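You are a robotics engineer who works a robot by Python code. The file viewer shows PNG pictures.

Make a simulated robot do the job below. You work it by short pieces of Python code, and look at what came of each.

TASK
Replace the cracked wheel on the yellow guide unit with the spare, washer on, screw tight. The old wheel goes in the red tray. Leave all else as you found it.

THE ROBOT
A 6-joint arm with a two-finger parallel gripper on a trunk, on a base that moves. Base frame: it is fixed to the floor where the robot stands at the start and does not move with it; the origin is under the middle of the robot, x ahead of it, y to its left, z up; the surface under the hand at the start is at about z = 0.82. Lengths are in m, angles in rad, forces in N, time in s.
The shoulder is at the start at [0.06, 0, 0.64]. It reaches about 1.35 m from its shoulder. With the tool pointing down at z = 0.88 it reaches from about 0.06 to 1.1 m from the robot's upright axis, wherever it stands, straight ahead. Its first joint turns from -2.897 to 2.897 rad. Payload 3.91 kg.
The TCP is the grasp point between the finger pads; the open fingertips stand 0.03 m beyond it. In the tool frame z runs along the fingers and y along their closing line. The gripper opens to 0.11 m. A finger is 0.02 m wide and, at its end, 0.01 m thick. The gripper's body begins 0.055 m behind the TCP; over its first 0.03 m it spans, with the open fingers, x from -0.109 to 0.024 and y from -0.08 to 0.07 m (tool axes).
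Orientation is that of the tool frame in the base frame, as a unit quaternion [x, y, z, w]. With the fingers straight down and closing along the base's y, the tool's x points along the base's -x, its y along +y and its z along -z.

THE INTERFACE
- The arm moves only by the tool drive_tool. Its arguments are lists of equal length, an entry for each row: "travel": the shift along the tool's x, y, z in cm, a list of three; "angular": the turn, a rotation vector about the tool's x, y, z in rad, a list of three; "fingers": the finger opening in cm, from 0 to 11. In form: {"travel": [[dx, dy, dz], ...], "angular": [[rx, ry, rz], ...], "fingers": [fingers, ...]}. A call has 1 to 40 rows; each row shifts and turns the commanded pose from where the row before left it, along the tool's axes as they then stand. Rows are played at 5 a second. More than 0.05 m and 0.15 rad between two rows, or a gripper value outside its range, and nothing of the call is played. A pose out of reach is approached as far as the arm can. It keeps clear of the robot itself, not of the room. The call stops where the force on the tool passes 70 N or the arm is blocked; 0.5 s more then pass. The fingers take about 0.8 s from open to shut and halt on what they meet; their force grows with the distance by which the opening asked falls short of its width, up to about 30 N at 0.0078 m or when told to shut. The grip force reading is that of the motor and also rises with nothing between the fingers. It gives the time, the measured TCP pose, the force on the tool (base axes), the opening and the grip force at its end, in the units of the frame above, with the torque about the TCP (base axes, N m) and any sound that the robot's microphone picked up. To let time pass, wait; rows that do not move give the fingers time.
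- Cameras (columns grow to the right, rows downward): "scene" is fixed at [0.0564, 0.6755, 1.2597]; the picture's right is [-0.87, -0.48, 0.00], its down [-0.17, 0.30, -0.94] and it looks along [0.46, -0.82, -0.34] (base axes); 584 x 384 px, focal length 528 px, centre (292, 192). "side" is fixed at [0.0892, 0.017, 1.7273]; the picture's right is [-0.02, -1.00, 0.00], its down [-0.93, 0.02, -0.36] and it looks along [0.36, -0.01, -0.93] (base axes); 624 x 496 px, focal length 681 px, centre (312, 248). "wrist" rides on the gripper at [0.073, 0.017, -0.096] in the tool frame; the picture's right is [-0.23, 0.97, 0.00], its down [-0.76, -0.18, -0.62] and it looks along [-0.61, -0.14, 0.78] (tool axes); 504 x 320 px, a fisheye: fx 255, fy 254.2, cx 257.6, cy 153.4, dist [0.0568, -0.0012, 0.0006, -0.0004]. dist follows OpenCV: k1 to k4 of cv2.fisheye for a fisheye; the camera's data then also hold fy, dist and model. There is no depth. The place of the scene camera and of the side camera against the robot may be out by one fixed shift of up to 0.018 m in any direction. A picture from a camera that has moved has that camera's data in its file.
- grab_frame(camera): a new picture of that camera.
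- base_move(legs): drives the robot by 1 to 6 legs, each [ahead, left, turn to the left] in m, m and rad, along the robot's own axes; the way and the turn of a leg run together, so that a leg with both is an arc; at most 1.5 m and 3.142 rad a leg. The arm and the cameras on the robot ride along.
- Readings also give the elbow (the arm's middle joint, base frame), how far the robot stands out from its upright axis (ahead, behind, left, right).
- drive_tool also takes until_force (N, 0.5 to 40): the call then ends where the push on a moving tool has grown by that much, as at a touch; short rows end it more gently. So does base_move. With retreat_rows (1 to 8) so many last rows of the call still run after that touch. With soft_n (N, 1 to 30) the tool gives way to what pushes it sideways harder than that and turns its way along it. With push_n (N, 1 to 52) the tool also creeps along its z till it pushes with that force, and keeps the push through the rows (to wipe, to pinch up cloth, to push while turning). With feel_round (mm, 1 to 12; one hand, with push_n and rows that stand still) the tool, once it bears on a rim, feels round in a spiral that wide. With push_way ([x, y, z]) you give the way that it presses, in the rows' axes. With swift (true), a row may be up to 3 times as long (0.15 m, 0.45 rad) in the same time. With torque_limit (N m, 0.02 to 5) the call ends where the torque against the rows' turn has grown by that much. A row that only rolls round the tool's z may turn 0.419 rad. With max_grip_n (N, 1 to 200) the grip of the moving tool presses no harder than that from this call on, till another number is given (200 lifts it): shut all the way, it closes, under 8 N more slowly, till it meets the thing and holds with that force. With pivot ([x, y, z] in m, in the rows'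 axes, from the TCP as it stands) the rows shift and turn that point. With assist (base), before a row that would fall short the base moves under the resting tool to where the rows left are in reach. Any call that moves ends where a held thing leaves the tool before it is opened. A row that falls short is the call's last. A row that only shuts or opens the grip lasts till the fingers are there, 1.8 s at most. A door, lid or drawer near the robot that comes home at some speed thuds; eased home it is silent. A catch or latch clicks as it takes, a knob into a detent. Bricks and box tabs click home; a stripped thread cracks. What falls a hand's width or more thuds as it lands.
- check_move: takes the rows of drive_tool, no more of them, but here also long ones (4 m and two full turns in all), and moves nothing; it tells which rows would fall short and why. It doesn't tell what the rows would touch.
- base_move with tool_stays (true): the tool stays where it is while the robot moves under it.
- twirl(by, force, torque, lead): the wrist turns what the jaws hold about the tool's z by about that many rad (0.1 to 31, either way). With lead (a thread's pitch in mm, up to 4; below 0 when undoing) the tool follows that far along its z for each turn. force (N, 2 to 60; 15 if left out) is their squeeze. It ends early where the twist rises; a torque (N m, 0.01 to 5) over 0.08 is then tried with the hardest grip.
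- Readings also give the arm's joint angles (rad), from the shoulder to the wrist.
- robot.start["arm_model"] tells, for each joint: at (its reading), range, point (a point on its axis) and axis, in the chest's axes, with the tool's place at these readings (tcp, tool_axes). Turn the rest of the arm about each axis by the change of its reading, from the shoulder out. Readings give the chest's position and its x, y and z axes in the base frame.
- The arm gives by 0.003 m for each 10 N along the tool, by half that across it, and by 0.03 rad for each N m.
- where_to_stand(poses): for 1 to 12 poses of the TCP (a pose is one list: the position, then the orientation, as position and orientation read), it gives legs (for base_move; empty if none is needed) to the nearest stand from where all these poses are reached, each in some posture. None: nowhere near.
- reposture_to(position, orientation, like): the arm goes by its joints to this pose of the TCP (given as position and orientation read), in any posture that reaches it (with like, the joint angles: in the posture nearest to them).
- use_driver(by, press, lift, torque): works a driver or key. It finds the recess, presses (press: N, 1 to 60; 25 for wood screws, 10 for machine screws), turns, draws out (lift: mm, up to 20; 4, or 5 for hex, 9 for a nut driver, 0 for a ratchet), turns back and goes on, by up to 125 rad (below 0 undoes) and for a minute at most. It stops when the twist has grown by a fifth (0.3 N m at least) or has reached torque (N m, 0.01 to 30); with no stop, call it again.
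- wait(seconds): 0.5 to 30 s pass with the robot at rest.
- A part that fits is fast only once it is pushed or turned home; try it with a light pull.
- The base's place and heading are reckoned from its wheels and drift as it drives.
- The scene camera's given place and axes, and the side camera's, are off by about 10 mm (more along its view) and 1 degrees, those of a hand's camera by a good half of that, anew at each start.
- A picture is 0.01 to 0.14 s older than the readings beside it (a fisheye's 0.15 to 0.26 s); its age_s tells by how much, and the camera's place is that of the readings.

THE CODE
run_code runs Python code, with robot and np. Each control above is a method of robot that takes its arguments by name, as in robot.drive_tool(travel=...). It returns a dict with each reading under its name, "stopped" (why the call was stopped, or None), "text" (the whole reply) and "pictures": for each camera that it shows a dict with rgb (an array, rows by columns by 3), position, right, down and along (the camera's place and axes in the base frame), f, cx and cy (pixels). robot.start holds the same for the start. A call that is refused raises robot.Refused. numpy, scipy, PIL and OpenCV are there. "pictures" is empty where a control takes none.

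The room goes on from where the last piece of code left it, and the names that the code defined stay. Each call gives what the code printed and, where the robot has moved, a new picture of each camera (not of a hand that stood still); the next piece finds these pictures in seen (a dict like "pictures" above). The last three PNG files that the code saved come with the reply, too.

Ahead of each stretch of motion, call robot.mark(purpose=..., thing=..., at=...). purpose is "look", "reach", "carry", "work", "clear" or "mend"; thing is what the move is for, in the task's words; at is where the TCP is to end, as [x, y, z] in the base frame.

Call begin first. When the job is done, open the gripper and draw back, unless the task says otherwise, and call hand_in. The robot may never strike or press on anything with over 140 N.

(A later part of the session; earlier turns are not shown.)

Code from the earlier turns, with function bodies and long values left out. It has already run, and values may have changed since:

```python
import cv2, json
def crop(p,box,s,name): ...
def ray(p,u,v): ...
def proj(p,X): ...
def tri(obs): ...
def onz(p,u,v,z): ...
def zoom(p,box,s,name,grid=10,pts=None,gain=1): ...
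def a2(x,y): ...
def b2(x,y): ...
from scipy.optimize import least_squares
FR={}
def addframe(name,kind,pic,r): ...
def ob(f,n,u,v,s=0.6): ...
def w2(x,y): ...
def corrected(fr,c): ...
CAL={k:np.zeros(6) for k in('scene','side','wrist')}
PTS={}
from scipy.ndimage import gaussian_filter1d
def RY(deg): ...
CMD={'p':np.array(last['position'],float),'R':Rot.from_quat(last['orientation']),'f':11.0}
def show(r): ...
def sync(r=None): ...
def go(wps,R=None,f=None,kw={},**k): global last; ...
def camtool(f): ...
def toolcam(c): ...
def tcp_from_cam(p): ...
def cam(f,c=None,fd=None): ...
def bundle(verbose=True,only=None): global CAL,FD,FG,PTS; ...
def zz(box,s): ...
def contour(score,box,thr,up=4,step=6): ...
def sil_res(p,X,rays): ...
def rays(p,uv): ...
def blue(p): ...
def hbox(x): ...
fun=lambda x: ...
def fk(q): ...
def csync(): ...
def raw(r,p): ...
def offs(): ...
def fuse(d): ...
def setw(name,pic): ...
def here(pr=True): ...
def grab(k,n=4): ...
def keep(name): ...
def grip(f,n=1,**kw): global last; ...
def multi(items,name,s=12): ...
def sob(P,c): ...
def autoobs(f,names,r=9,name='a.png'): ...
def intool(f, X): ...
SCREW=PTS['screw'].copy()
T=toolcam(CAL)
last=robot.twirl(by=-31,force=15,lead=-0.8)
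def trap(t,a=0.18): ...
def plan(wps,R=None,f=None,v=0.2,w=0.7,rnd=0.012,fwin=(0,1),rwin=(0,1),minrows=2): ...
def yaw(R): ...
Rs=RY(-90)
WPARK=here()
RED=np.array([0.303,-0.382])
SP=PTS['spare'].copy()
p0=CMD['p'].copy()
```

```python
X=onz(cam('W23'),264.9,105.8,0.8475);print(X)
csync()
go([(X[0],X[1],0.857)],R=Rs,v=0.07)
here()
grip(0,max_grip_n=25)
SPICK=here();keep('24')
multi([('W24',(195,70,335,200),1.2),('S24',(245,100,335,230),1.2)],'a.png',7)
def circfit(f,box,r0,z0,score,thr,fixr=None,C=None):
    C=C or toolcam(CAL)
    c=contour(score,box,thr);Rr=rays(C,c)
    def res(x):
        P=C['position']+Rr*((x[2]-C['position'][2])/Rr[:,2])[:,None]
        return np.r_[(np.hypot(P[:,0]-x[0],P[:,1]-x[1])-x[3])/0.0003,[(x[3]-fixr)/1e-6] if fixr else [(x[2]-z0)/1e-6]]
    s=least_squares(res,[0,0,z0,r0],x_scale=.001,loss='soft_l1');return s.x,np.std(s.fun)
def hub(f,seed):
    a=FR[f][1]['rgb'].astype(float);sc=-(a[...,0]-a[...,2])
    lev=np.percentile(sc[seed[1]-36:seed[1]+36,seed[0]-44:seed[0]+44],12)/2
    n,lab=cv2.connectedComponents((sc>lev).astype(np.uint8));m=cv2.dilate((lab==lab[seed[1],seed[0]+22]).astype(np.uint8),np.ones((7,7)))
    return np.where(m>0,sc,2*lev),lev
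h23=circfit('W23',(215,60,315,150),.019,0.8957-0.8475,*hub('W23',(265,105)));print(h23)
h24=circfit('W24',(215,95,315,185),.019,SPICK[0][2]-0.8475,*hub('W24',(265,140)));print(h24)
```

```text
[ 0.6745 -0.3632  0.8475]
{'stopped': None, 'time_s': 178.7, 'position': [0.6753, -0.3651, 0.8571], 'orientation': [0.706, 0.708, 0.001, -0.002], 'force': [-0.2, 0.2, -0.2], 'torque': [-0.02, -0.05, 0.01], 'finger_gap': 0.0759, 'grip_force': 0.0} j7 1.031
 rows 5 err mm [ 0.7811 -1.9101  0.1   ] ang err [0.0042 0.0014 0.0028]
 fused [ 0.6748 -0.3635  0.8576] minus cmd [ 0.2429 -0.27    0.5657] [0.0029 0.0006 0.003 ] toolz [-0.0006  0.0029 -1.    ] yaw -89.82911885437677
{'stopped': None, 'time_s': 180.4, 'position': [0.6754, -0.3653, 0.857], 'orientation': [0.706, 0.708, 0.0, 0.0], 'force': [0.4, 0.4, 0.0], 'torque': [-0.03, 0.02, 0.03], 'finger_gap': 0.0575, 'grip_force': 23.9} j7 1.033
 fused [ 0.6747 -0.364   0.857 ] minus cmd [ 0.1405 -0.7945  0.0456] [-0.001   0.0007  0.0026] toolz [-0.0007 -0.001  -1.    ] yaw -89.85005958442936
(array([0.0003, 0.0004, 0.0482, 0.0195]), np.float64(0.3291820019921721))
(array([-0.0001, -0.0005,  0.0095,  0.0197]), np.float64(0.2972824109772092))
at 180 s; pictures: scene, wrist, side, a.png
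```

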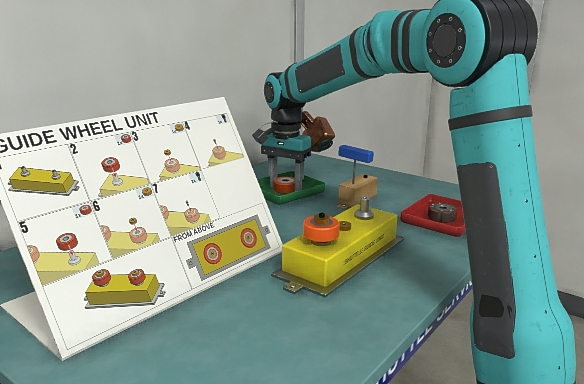

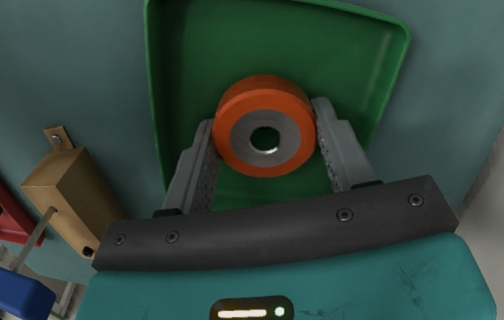

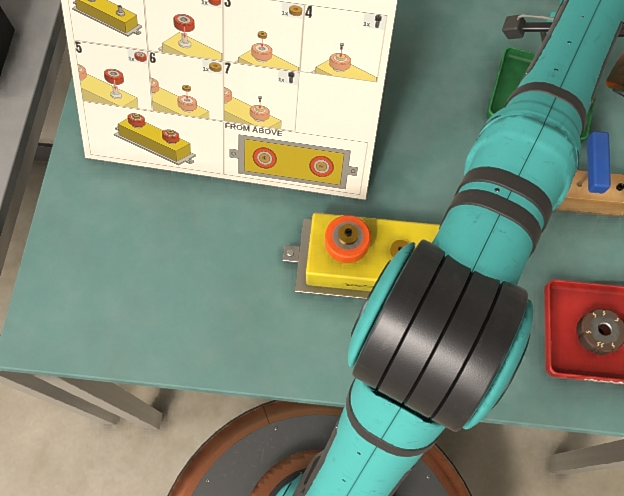

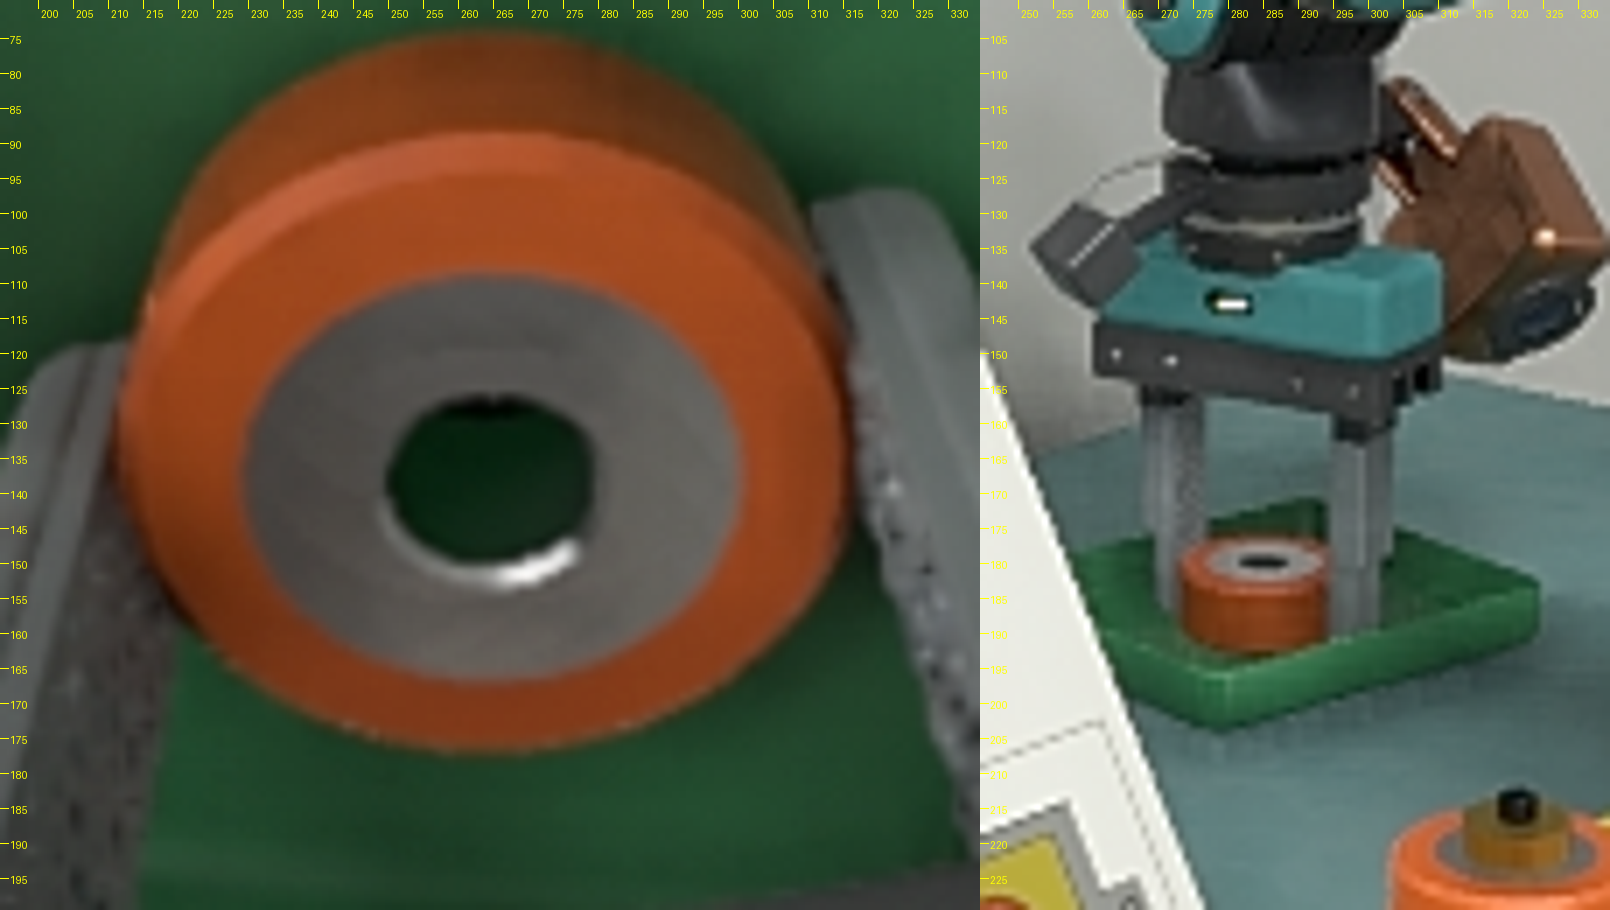

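```python
robot.mark(purpose='carry',thing='spare wheel',at=[float(SCREW[0]),float(SCREW[1]),0.921])
csync();p0=CMD['p'].copy()
go([(p0[0],p0[1],0.92),(0.62,-0.32,0.975),(SCREW[0],SCREW[1],0.98),(SCREW[0],SCREW[1],0.954)],R=Rs,v=0.18,rnd=0.012)
p,R=here();keep('25')
multi([('W25',(215,0,315,110),1.2),('W21',(215,0,315,110),1.2)],'a.png',7)
multi([('S25',(335,165,395,225),1.2),('S21',(335,165,395,225),1.2)],'b.png',12)
```

```text
{'stopped': None, 'time_s': 185.3, 'position': [0.4027, -0.1842, 0.9514], 'orientation': [0.706, 0.708, 0.0, 0.001], 'force': [-0.6, -0.5, -2.3], 'torque': [-0.01, 0.01, 0.03], 'finger_gap': 0.0575, 'grip_force': 23.5} j7 1.075
 rows 19 err mm [ 0.521   1.1647 -2.6   ] ang err [-0.0014 -0.0014  0.0028]
 fused [ 0.4033 -0.1841  0.9514] minus cmd [ 1.088   1.2915 -2.5813] [-0.001   0.0002  0.0025] toolz [-0.0002 -0.001  -1.    ] yaw -89.85929152098028
at 185 s; pictures: scene, wrist, side, a.png, b.png
```

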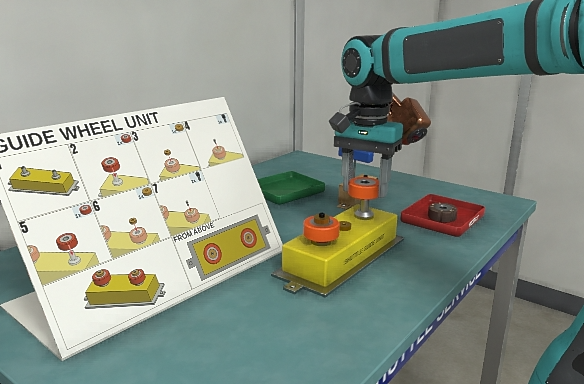

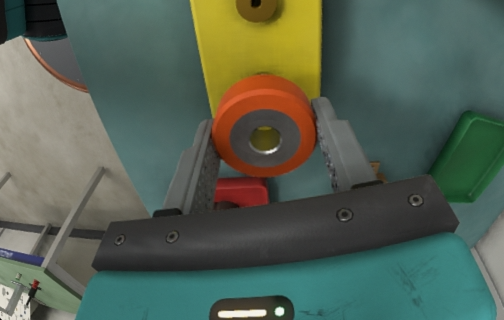

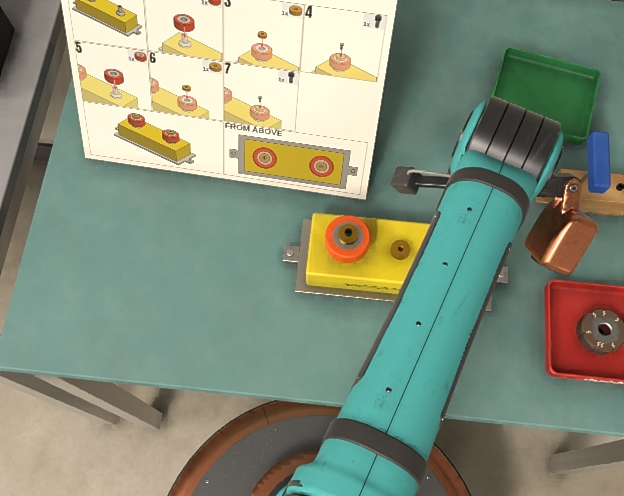

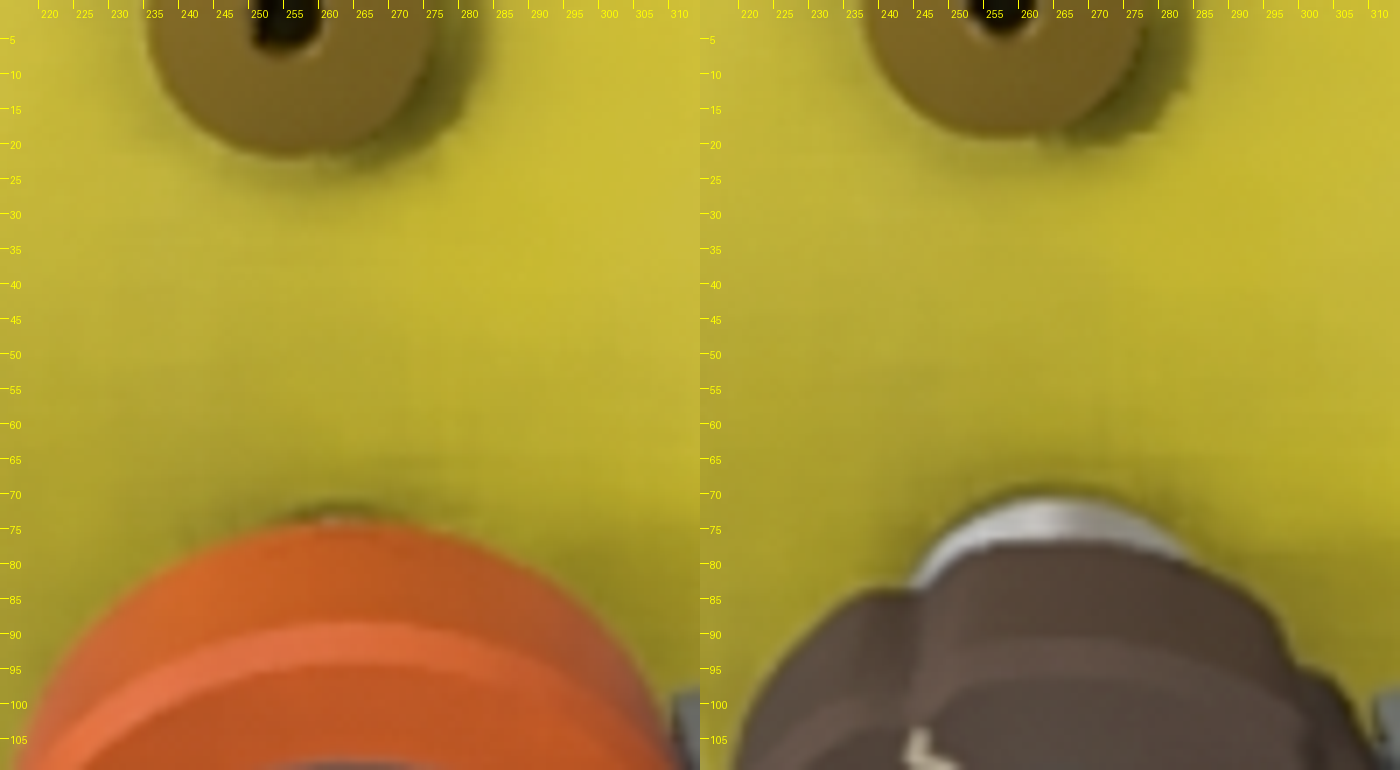

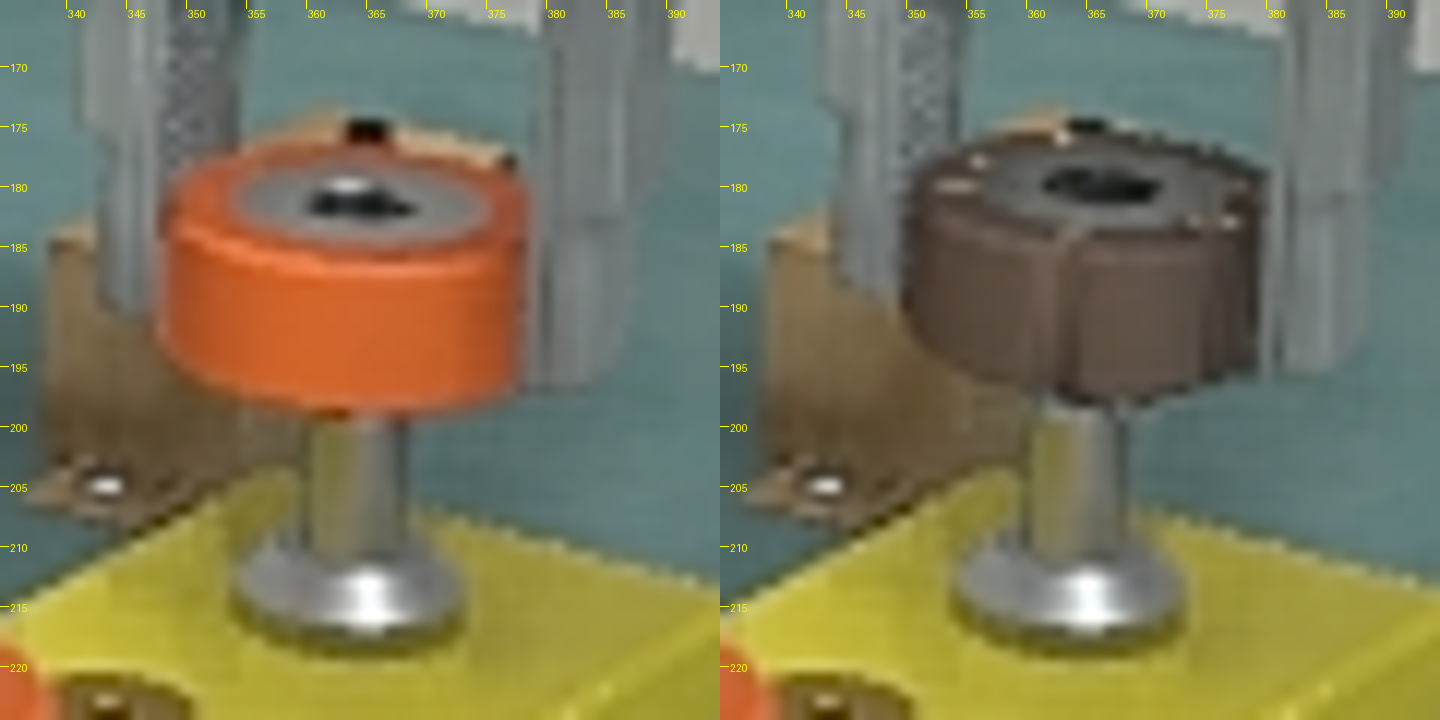

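```python
csync();p0=CMD['p'].copy();d=np.array([-0.0007,-0.001,0])
go([p0+d+[0,0,-0.0015],(p0[0]+d[0],p0[1]+d[1],0.917)],v=0.022,rnd=0,kw=dict(until_force=9))
p,R=here();keep('26')
multi([('W26',(195,70,335,200),1.2),('S26',(320,120,410,250),1.2)],'a.png',7)
```

```text
{'stopped': "stopped in row 7: the force on the tool changed by as much as was asked; the commanded pose now lies on the row's line, as far along as the tool got", 'time_s': 187.1, 'position': [0.4014, -0.1865, 0.943], 'orientation': [0.706, 0.708, -0.001, 0.0], 'force': [0.1, 0.6, -1.7], 'torque': [0.03, -0.02, 0.01], 'finger_gap': 0.0575, 'grip_force': 23.4} j7 1.068
 rows 12 err mm [-1.167  -1.4268 26.    ] ang err [-0.0004  0.0012  0.0004]
 fused [ 0.4018 -0.1865  0.9425] minus cmd [ 0.4284  0.0483 -0.501 ] [-0.0001  0.001   0.0001] toolz [-0.0024 -0.0016 -1.    ] yaw -89.83317794722795
at 187 s; pictures: scene, wrist, side, a.png
```

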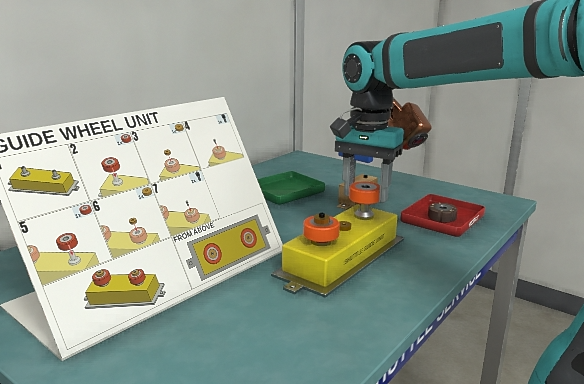

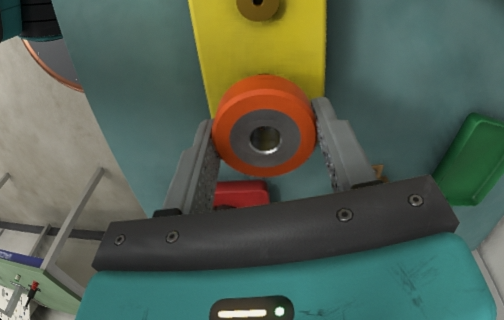

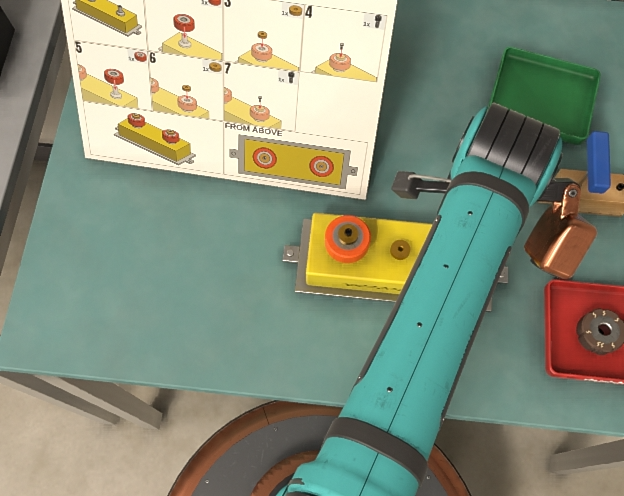

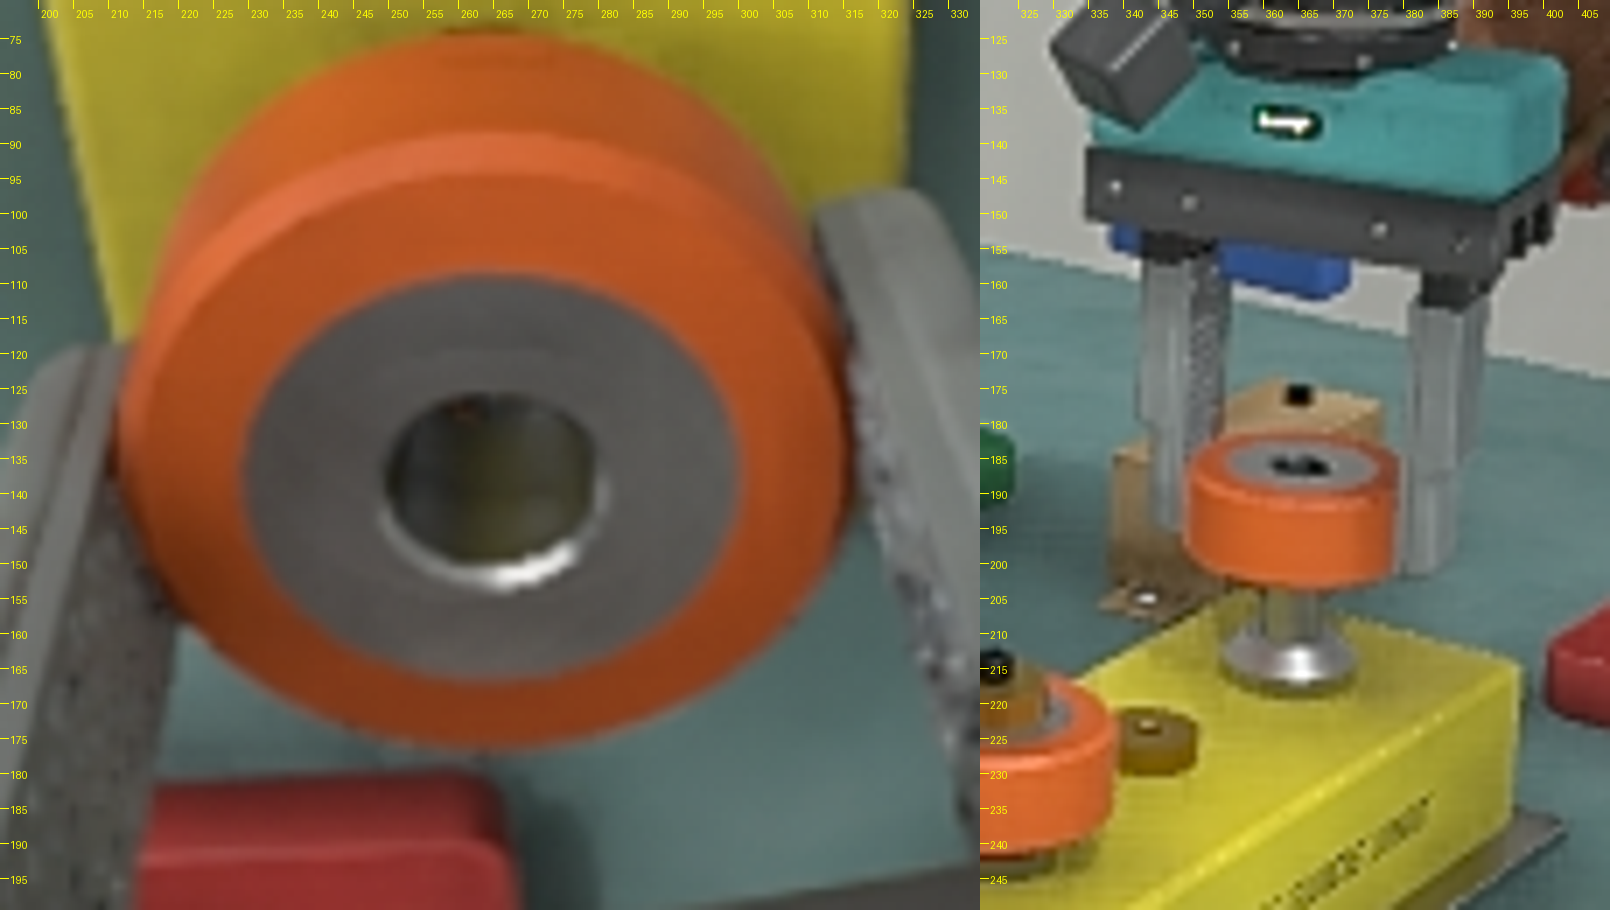

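```python
csync();p0=CMD['p'].copy();d=np.array([0.0006,0.0007,0])
go([p0+d,(p0[0]+d[0],p0[1]+d[1],0.917)],v=0.018,rnd=0,kw=dict(until_force=13))
p,R=here();keep('27');print(last['text'][-300:])
multi([('W27',(195,70,335,200),1.2),('S27',(320,120,410,250),1.2)],'a.png',7)
```

```text
{'stopped': "stopped in row 6: the force on the tool changed by as much as was asked; the commanded pose now lies on the row's line, as far along as the tool got", 'time_s': 188.8, 'position': [0.4024, -0.1855, 0.9453], 'orientation': [0.706, 0.708, -0.005, 0.004], 'force': [-0.3, -2.4, 0.1], 'torque': [-0.09, 0.0, -0.01], 'finger_gap': 0.0575, 'grip_force': 23.7} j7 1.079
 rows 12 err mm [-0.0284  0.2517 28.3   ] ang err [-0.0112 -0.001  -0.0001]
 fused [ 0.4035 -0.185   0.9427] minus cmd [ 1.1279  0.5168 -2.5932] [ 0.0013  0.0012 -0.0002] toolz [-0.0026 -0.0114 -0.9999] yaw -89.84742936572754
64, 0.305, 0.305, 0.305]
chest position: [0.0618, -0.0001, 0.6401]
chest axes: [[1.0, 0.0001, -0.0013], [-0.0001, 1.0, 0.0005], [0.0013, -0.0005, 1.0]]
stopped in row 6: the force on the tool changed by as much as was asked; the commanded pose now lies on the row's line, as far along as the tool got
at 189 s; pictures: scene, wrist, side, a.png
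```

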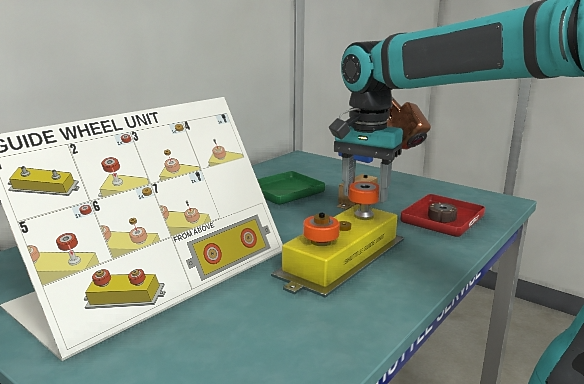

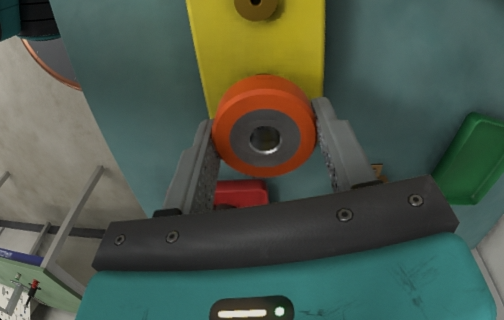

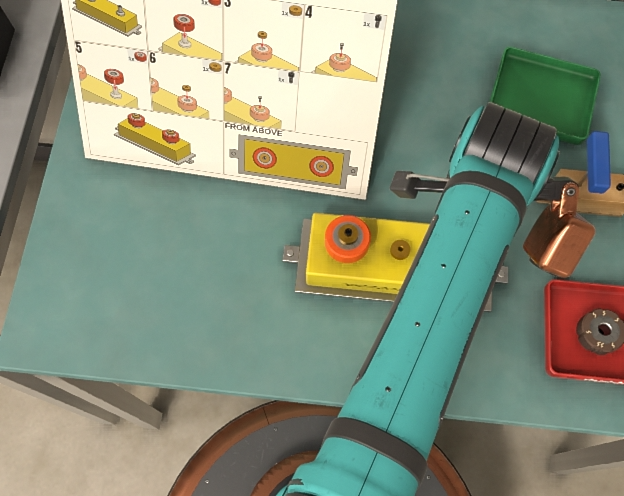

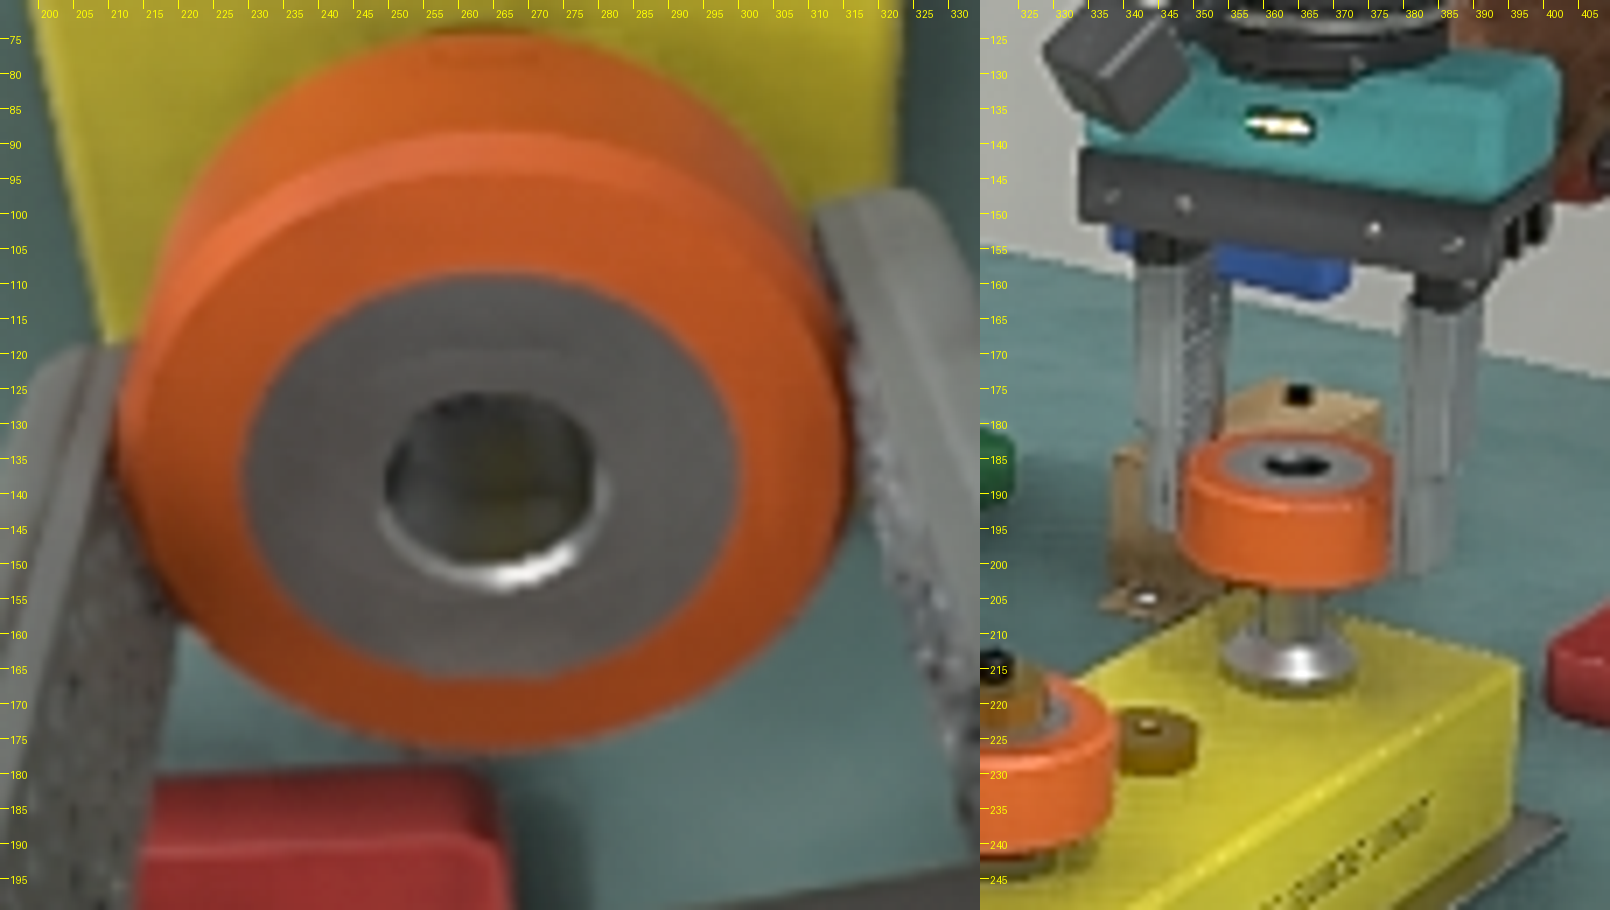

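```python
robot.mark(purpose='work',thing='spare wheel',at=[float(SCREW[0]),float(SCREW[1]),0.921])
n=10
last=robot.drive_tool(travel=[[0,0,0]]*n,angular=[[0,0,0]]*n,fingers=[0]*n,push_n=18,feel_round=2)
print(last['text'])
p,R=here();keep('28')
multi([('W28',(195,70,335,200),1.2),('S28',(320,120,410,250),1.2)],'a.png',7)
```

```text
time_s: 194.7
position: [0.4019, -0.1874, 0.9198]
orientation: [0.706, 0.708, 0.005, -0.006]
force: [0.0, -0.9, -0.3]
mean force: [-1.12, -2.22, 6.93]
torque: [-0.1, -0.04, 0.0]
finger_gap: 0.0575
grip_force: 23.5
joint angles: [0.511, -0.335, 0.0, 2.154, 0.016, 1.333, 1.052]
elbow: [-0.0737, 0.0713, 1.2131]
joints allow a turn about the tool's z of: [1.92, -4.014]
the tool went since the first touch: [-0.0004, -0.0021, -0.0235]
robot x, y, heading: [0.0027, -0.0005, -0.002]
stands out: [0.465, 0.305, 0.305, 0.305]
chest position: [0.0619, 0.0, 0.6401]
chest axes: [[1.0, 0.0, -0.0014], [0.0, 1.0, 0.0003], [0.0014, -0.0003, 1.0]]
stopped in row 10: it sank and bears again, or is held from two sides; the commanded pose is now the measured one
 fused [ 0.4028 -0.1876  0.9187] minus cmd [  0.3674  -2.1131 -26.6426] [0.0304 0.0014 0.0009] toolz [-0.0028  0.0177 -0.9998] yaw -89.7887144291495
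at 195 s; pictures: scene, wrist, side, a.png
```

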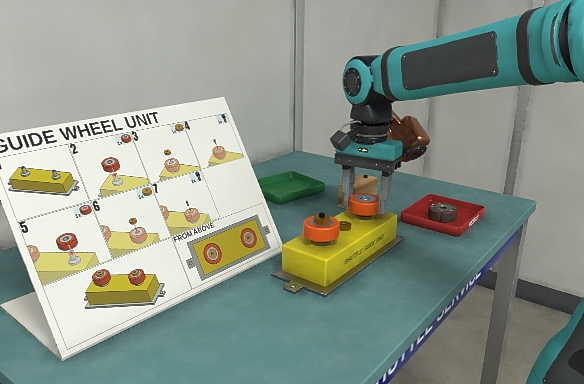

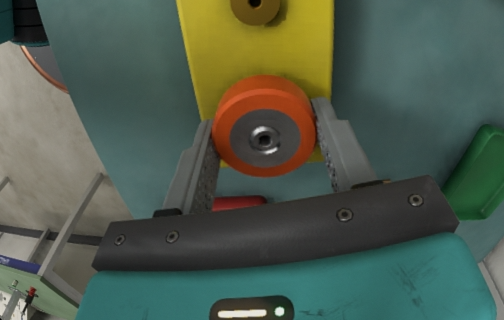

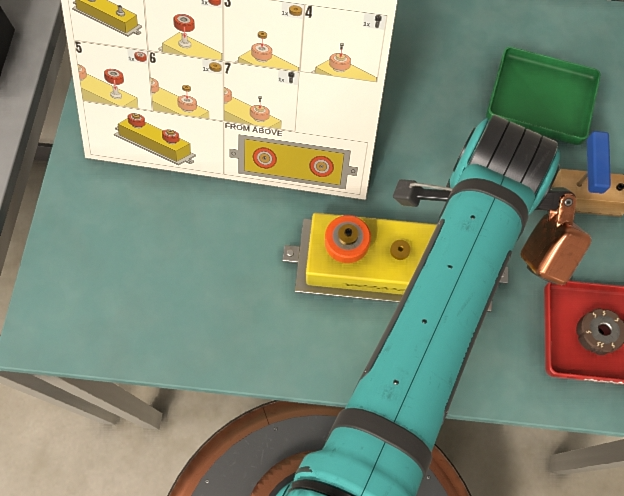

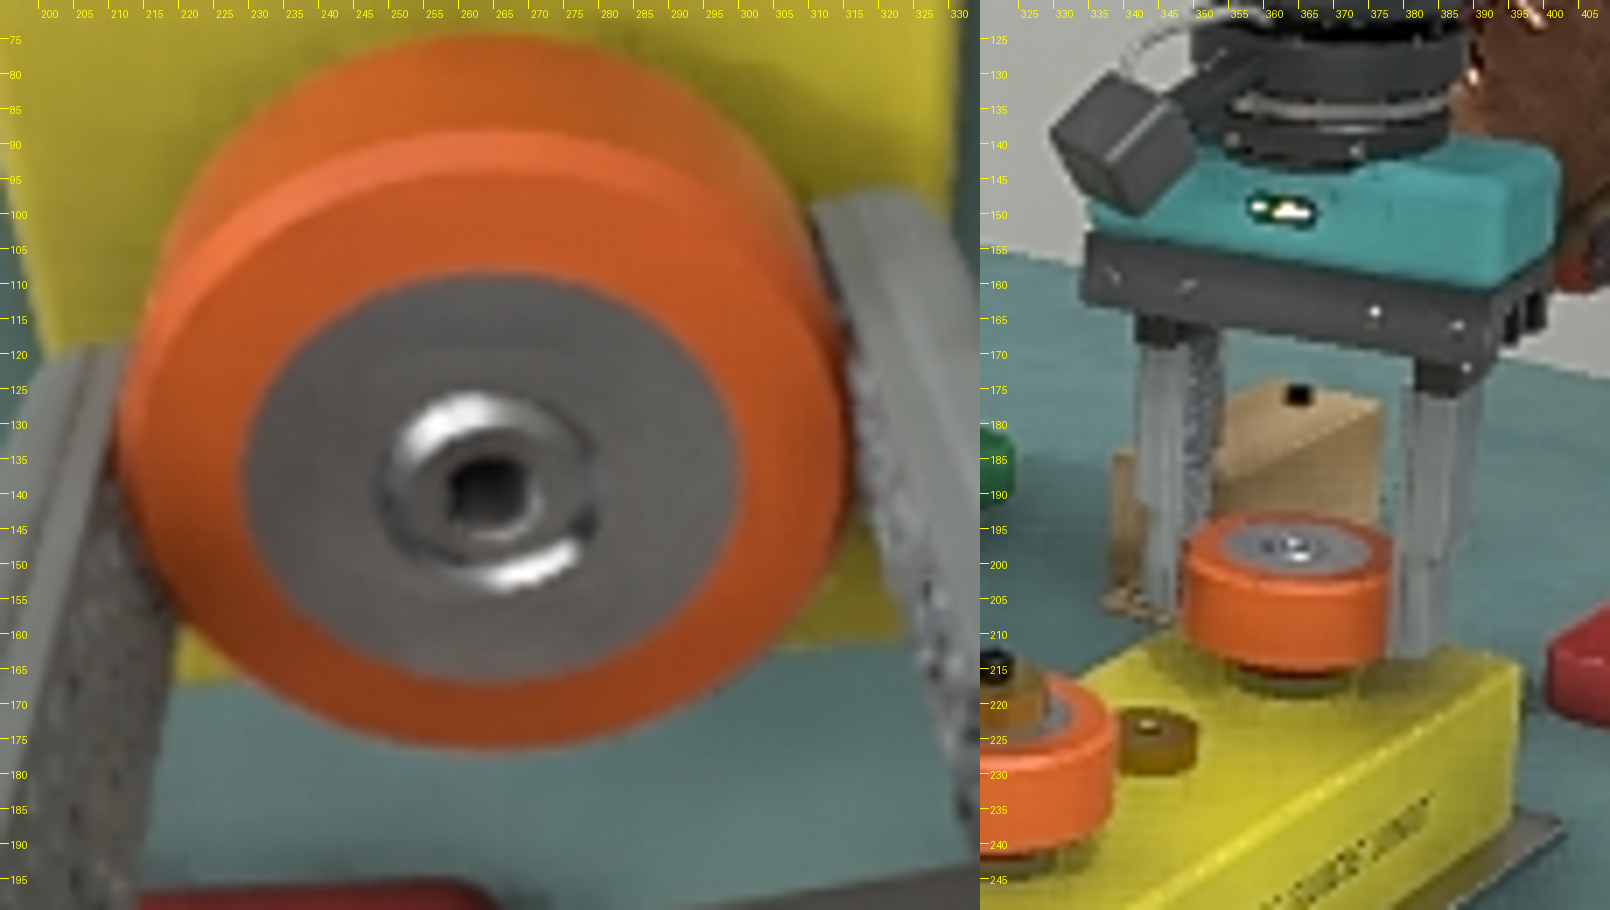

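```python
robot.mark(purpose='clear',thing='spare wheel',at=[float(SCREW[0]),float(SCREW[1]),0.92])
grip(7.6)
csync();p0=CMD['p'].copy();keep('29')
WC=WPARK[0]+WPARK[1].apply([0,0,0.027])
robot.mark(purpose='reach',thing='washer',at=[float(WC[0]),float(WC[1]),0.9077])
go([(WC[0]-0.002,WC[1]-0.008,0.919),(WC[0],WC[1],0.908)],R=Rs,f=4.0,fwin=(0.62,1),v=0.08,rnd=0.006)
here()
grip(0,max_grip_n=15)
p,R=here();keep('30')
multi([('W30',(230,90,300,160),1.3),('W17',(230,90,300,160),1.3)],'a.png',10)
```

```text
{'stopped': None, 'time_s': 195.3, 'position': [0.4017, -0.1881, 0.9196], 'orientation': [0.706, 0.708, 0.005, -0.006], 'force': [0.1, -0.1, 0.1], 'torque': [0.0, 0.02, 0.0], 'finger_gap': 0.0756, 'grip_force': 0.1} j7 1.051
{'stopped': None, 'time_s': 197.3, 'position': [0.412, -0.1186, 0.9102], 'orientation': [0.707, 0.707, -0.001, 0.003], 'force': [0.0, -0.4, -0.3], 'torque': [-0.02, 0.02, 0.02], 'finger_gap': 0.0405, 'grip_force': 0.1} j7 1.248
 rows 8 err mm [-0.6537 -1.0623  2.2   ] ang err [-0.0057 -0.0028 -0.    ]
 fused [ 0.4131 -0.1181  0.9093] minus cmd [ 0.4847 -0.5135  1.2555] [-0.005  -0.0028  0.001 ] toolz [ 0.0028 -0.005  -1.    ] yaw -89.94143579853208
{'stopped': None, 'time_s': 198.3, 'position': [0.412, -0.1188, 0.91], 'orientation': [0.707, 0.707, -0.001, 0.001], 'force': [0.0, 0.2, 0.1], 'torque': [-0.02, -0.01, 0.0], 'finger_gap': 0.0253, 'grip_force': 12.7} j7 1.248
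 fused [ 0.4131 -0.1184  0.9087] minus cmd [ 0.4006 -0.8778  0.667 ] [-0.0039 -0.0006  0.0009] toolz [ 0.0006 -0.0039 -1.    ] yaw -89.95122804405428
at 198 s; pictures: scene, wrist, side, a.png
```

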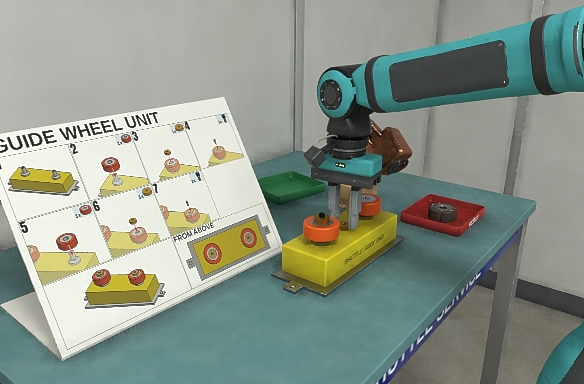

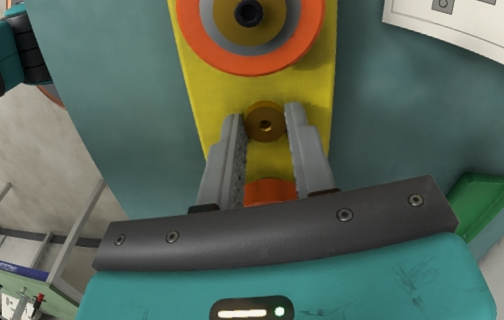

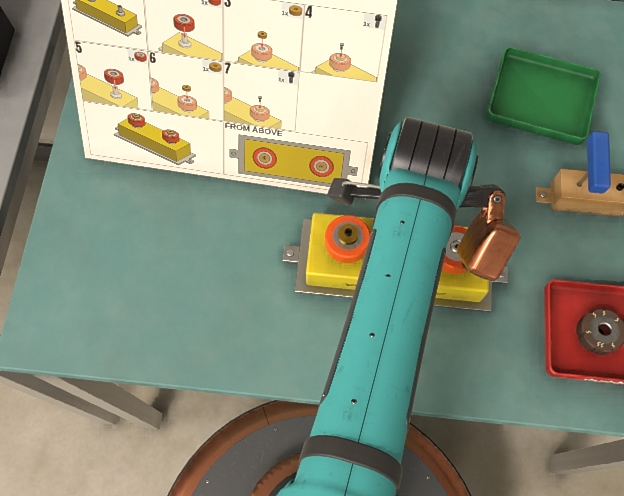

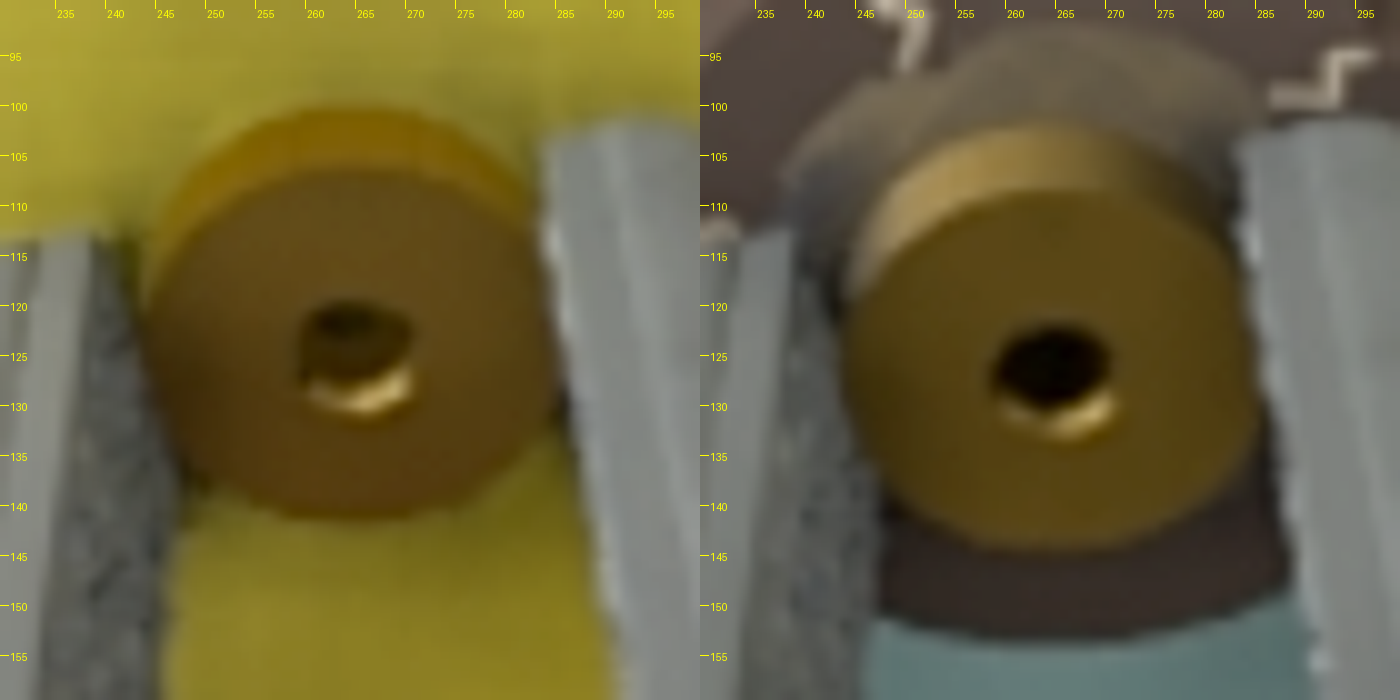

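```python
robot.mark(purpose='carry',thing='washer',at=[float(SCREW[0]),float(SCREW[1]),0.9445])
csync();p0=CMD['p'].copy()
t=np.array([SCREW[0],SCREW[1]-0.0007,0.949])
go([(p0[0],p0[1],0.965),(t[0],t[1],0.968),t],R=Rs,v=0.1,rnd=0.007)
p,R=here();keep('31')
def ringfit(f,C,z,c0,r0,score,angs,sign=1,span=0.0018):
    # strongest radial edge near a circle on the plane z (frame of camera C)
    from scipy.ndimage import map_coordinates
    c=np.array(c0,float);r=r0
    for it in range(3):
        P=[]
        for a in np.radians(angs):
            rr=np.linspace(r-span,r+span,61);X=np.stack([c[0]+rr*np.cos(a),c[1]+rr*np.sin(a),np.full(61,z)],1)
            uv=proj(C,X);g=np.gradient(gaussian_filter1d(map_coordinates(score,[uv[:,1],uv[:,0]],order=3),4))
            g=np.abs(g) if sign==0 else sign*g
            P.append(X[np.argmax(g),:2])
        P=np.array(P)
        s=least_squares(lambda x:(np.hypot(*(P-x[:2]).T)-x[2])/0.0002,[*c,r],x_scale=.001,loss='soft_l1');c,r=s.x[:2],s.x[2]
    return c,r,np.std(s.fun)*0.2,proj(C,np.c_[P,np.full(len(P),z)])
def RB(f):
    a=FR[f][1]['rgb'].astype(float);return a[...,0]-a[...,2]
zh=p[2]-0.9105
h=ringfit('W31',T,zh,[0,0],.0196,RB('W31'),np.r_[-50:50:3,145:215:3]);print('hub',zh,h[:3])
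w_=ringfit('W31',T,0.0248,[0,0],.0125,RB('W31'),np.r_[110:250:3],-1);print('washer top',w_[:3])
wb=ringfit('W31',T,0.0338,[0,0],.0125,RB('W31'),np.r_[-55:65:3],-1);print('washer bottom',wb[:3])
multi([('W31',(220,80,310,170),1.3,np.vstack([h[3],w_[3],wb[3]])),('S31',(335,140,395,230),1.2)],'a.png',10)
```

```text
{'stopped': None, 'time_s': 201.0, 'position': [0.4008, -0.1854, 0.9497], 'orientation': [0.707, 0.707, 0.001, 0.001], 'force': [0.3, -0.2, -0.7], 'torque': [0.0, 0.0, 0.0], 'finger_gap': 0.0247, 'grip_force': 13.3} j7 1.07
 rows 11 err mm [-1.379   0.6647  0.7   ] ang err [ 0.     -0.0028 -0.    ]
 fused [ 0.4017 -0.1848  0.9495] minus cmd [-0.4374  1.2875  0.4817] [ 0.0001 -0.0024  0.0011] toolz [ 0.0024  0.0001 -1.    ] yaw -89.93618176445729
hub 0.03898174878800664 (array([-0.0022,  0.0001]), np.float64(0.02039482439211114), np.float64(0.5487127151559811))
washer top (array([0.0055, 0.0004]), np.float64(0.014490245652827539), np.float64(0.8303063172406733))
washer bottom (array([-0.0001, -0.0002]), np.float64(0.012635971439937128), np.float64(0.07380775951456385))
at 201 s; pictures: scene, wrist, side, a.png
```

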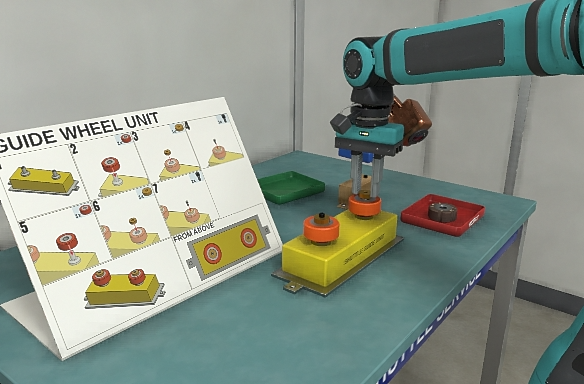

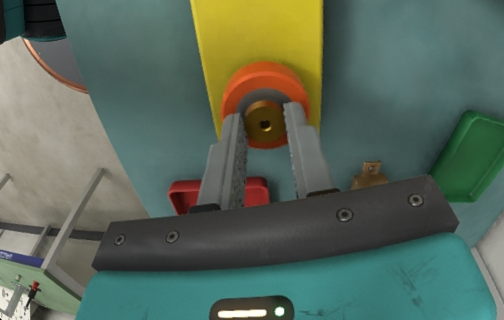

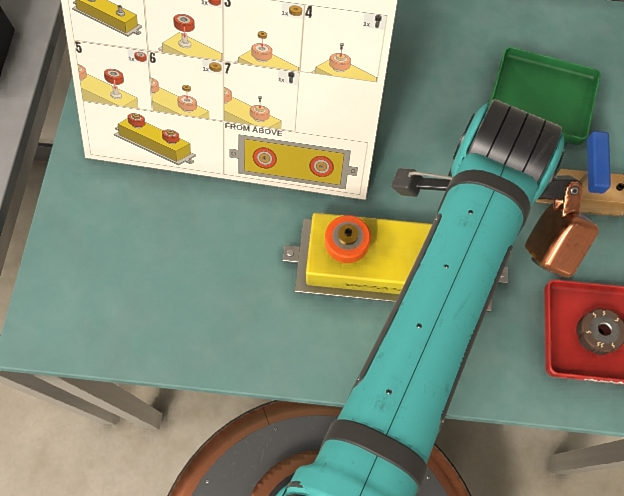

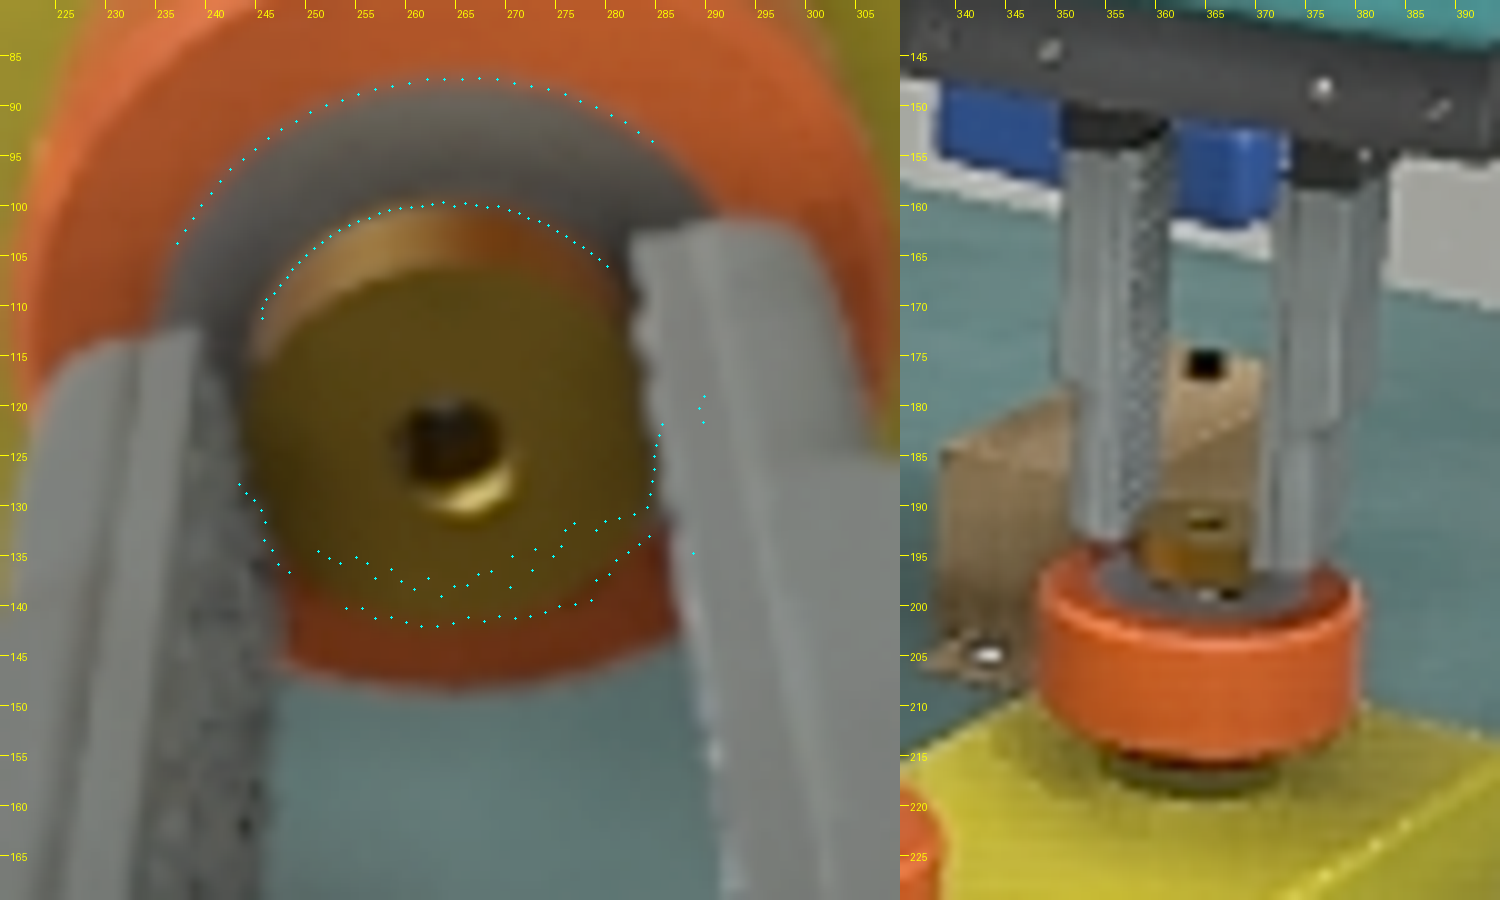

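```python
csync();p0=CMD['p'].copy();d=CMD['R'].apply([-0.0012,0.0003,0]);d[2]=0
go([p0+d+[0,0,-0.001],(p0[0]+d[0],p0[1]+d[1],0.941)],v=0.01,rnd=0,kw=dict(until_force=3.5))
p,R=here();keep('32')
def centring(f,zh,zw):
    h=ringfit(f,T,zh,[0,0],.0196,RB(f),np.r_[-50:50:3]);wb=ringfit(f,T,zw,[0,0],.0125,RB(f),np.r_[-55:65:3],-1)
    o=[]
    for q,z,r in((h,zh,.0196),(wb,zw,.0125)):
        P=np.array([onz(T,u,v,z)[:2] for u,v in q[3]]);o.append(least_squares(lambda x:(np.hypot(*(P-x).T)-r)/0.0002,[0,0],x_scale=.001,loss='soft_l1').x)
    print('hub',o[0]*1000,'washer',o[1]*1000,'diff',(o[0]-o[1])*1000);return np.vstack([h[3],wb[3]])
pts=centring('W32',0.034,0.034)
multi([('W32',(220,80,310,170),1.3,pts),('S32',(335,140,395,230),1.2)],'a.png',10)
```

```text
{'stopped': "stopped in row 6: the force on the tool changed by as much as was asked; the commanded pose now lies on the row's line, as far along as the tool got", 'time_s': 202.6, 'position': [0.3997, -0.1867, 0.9466], 'orientation': [0.707, 0.707, 0.001, 0.001], 'force': [-0.1, 0.7, -0.2], 'torque': [0.01, -0.02, -0.01], 'finger_gap': 0.0247, 'grip_force': 12.8} j7 1.068
 rows 7 err mm [-2.3429 -0.7231  5.6   ] ang err [-0.0001 -0.0004 -0.0011]
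 fused [ 0.4011 -0.1854  0.9459] minus cmd [ 1.3905  1.3297 -0.6996] [-0.0003  0.0007  0.0015] toolz [ 0.0021 -0.0002 -1.    ] yaw -89.9154669280657
hub [-0.9387  0.9258] washer [-0.1957 -0.2727] diff [-0.743   1.1984]
at 203 s; pictures: scene, wrist, side, a.png
```

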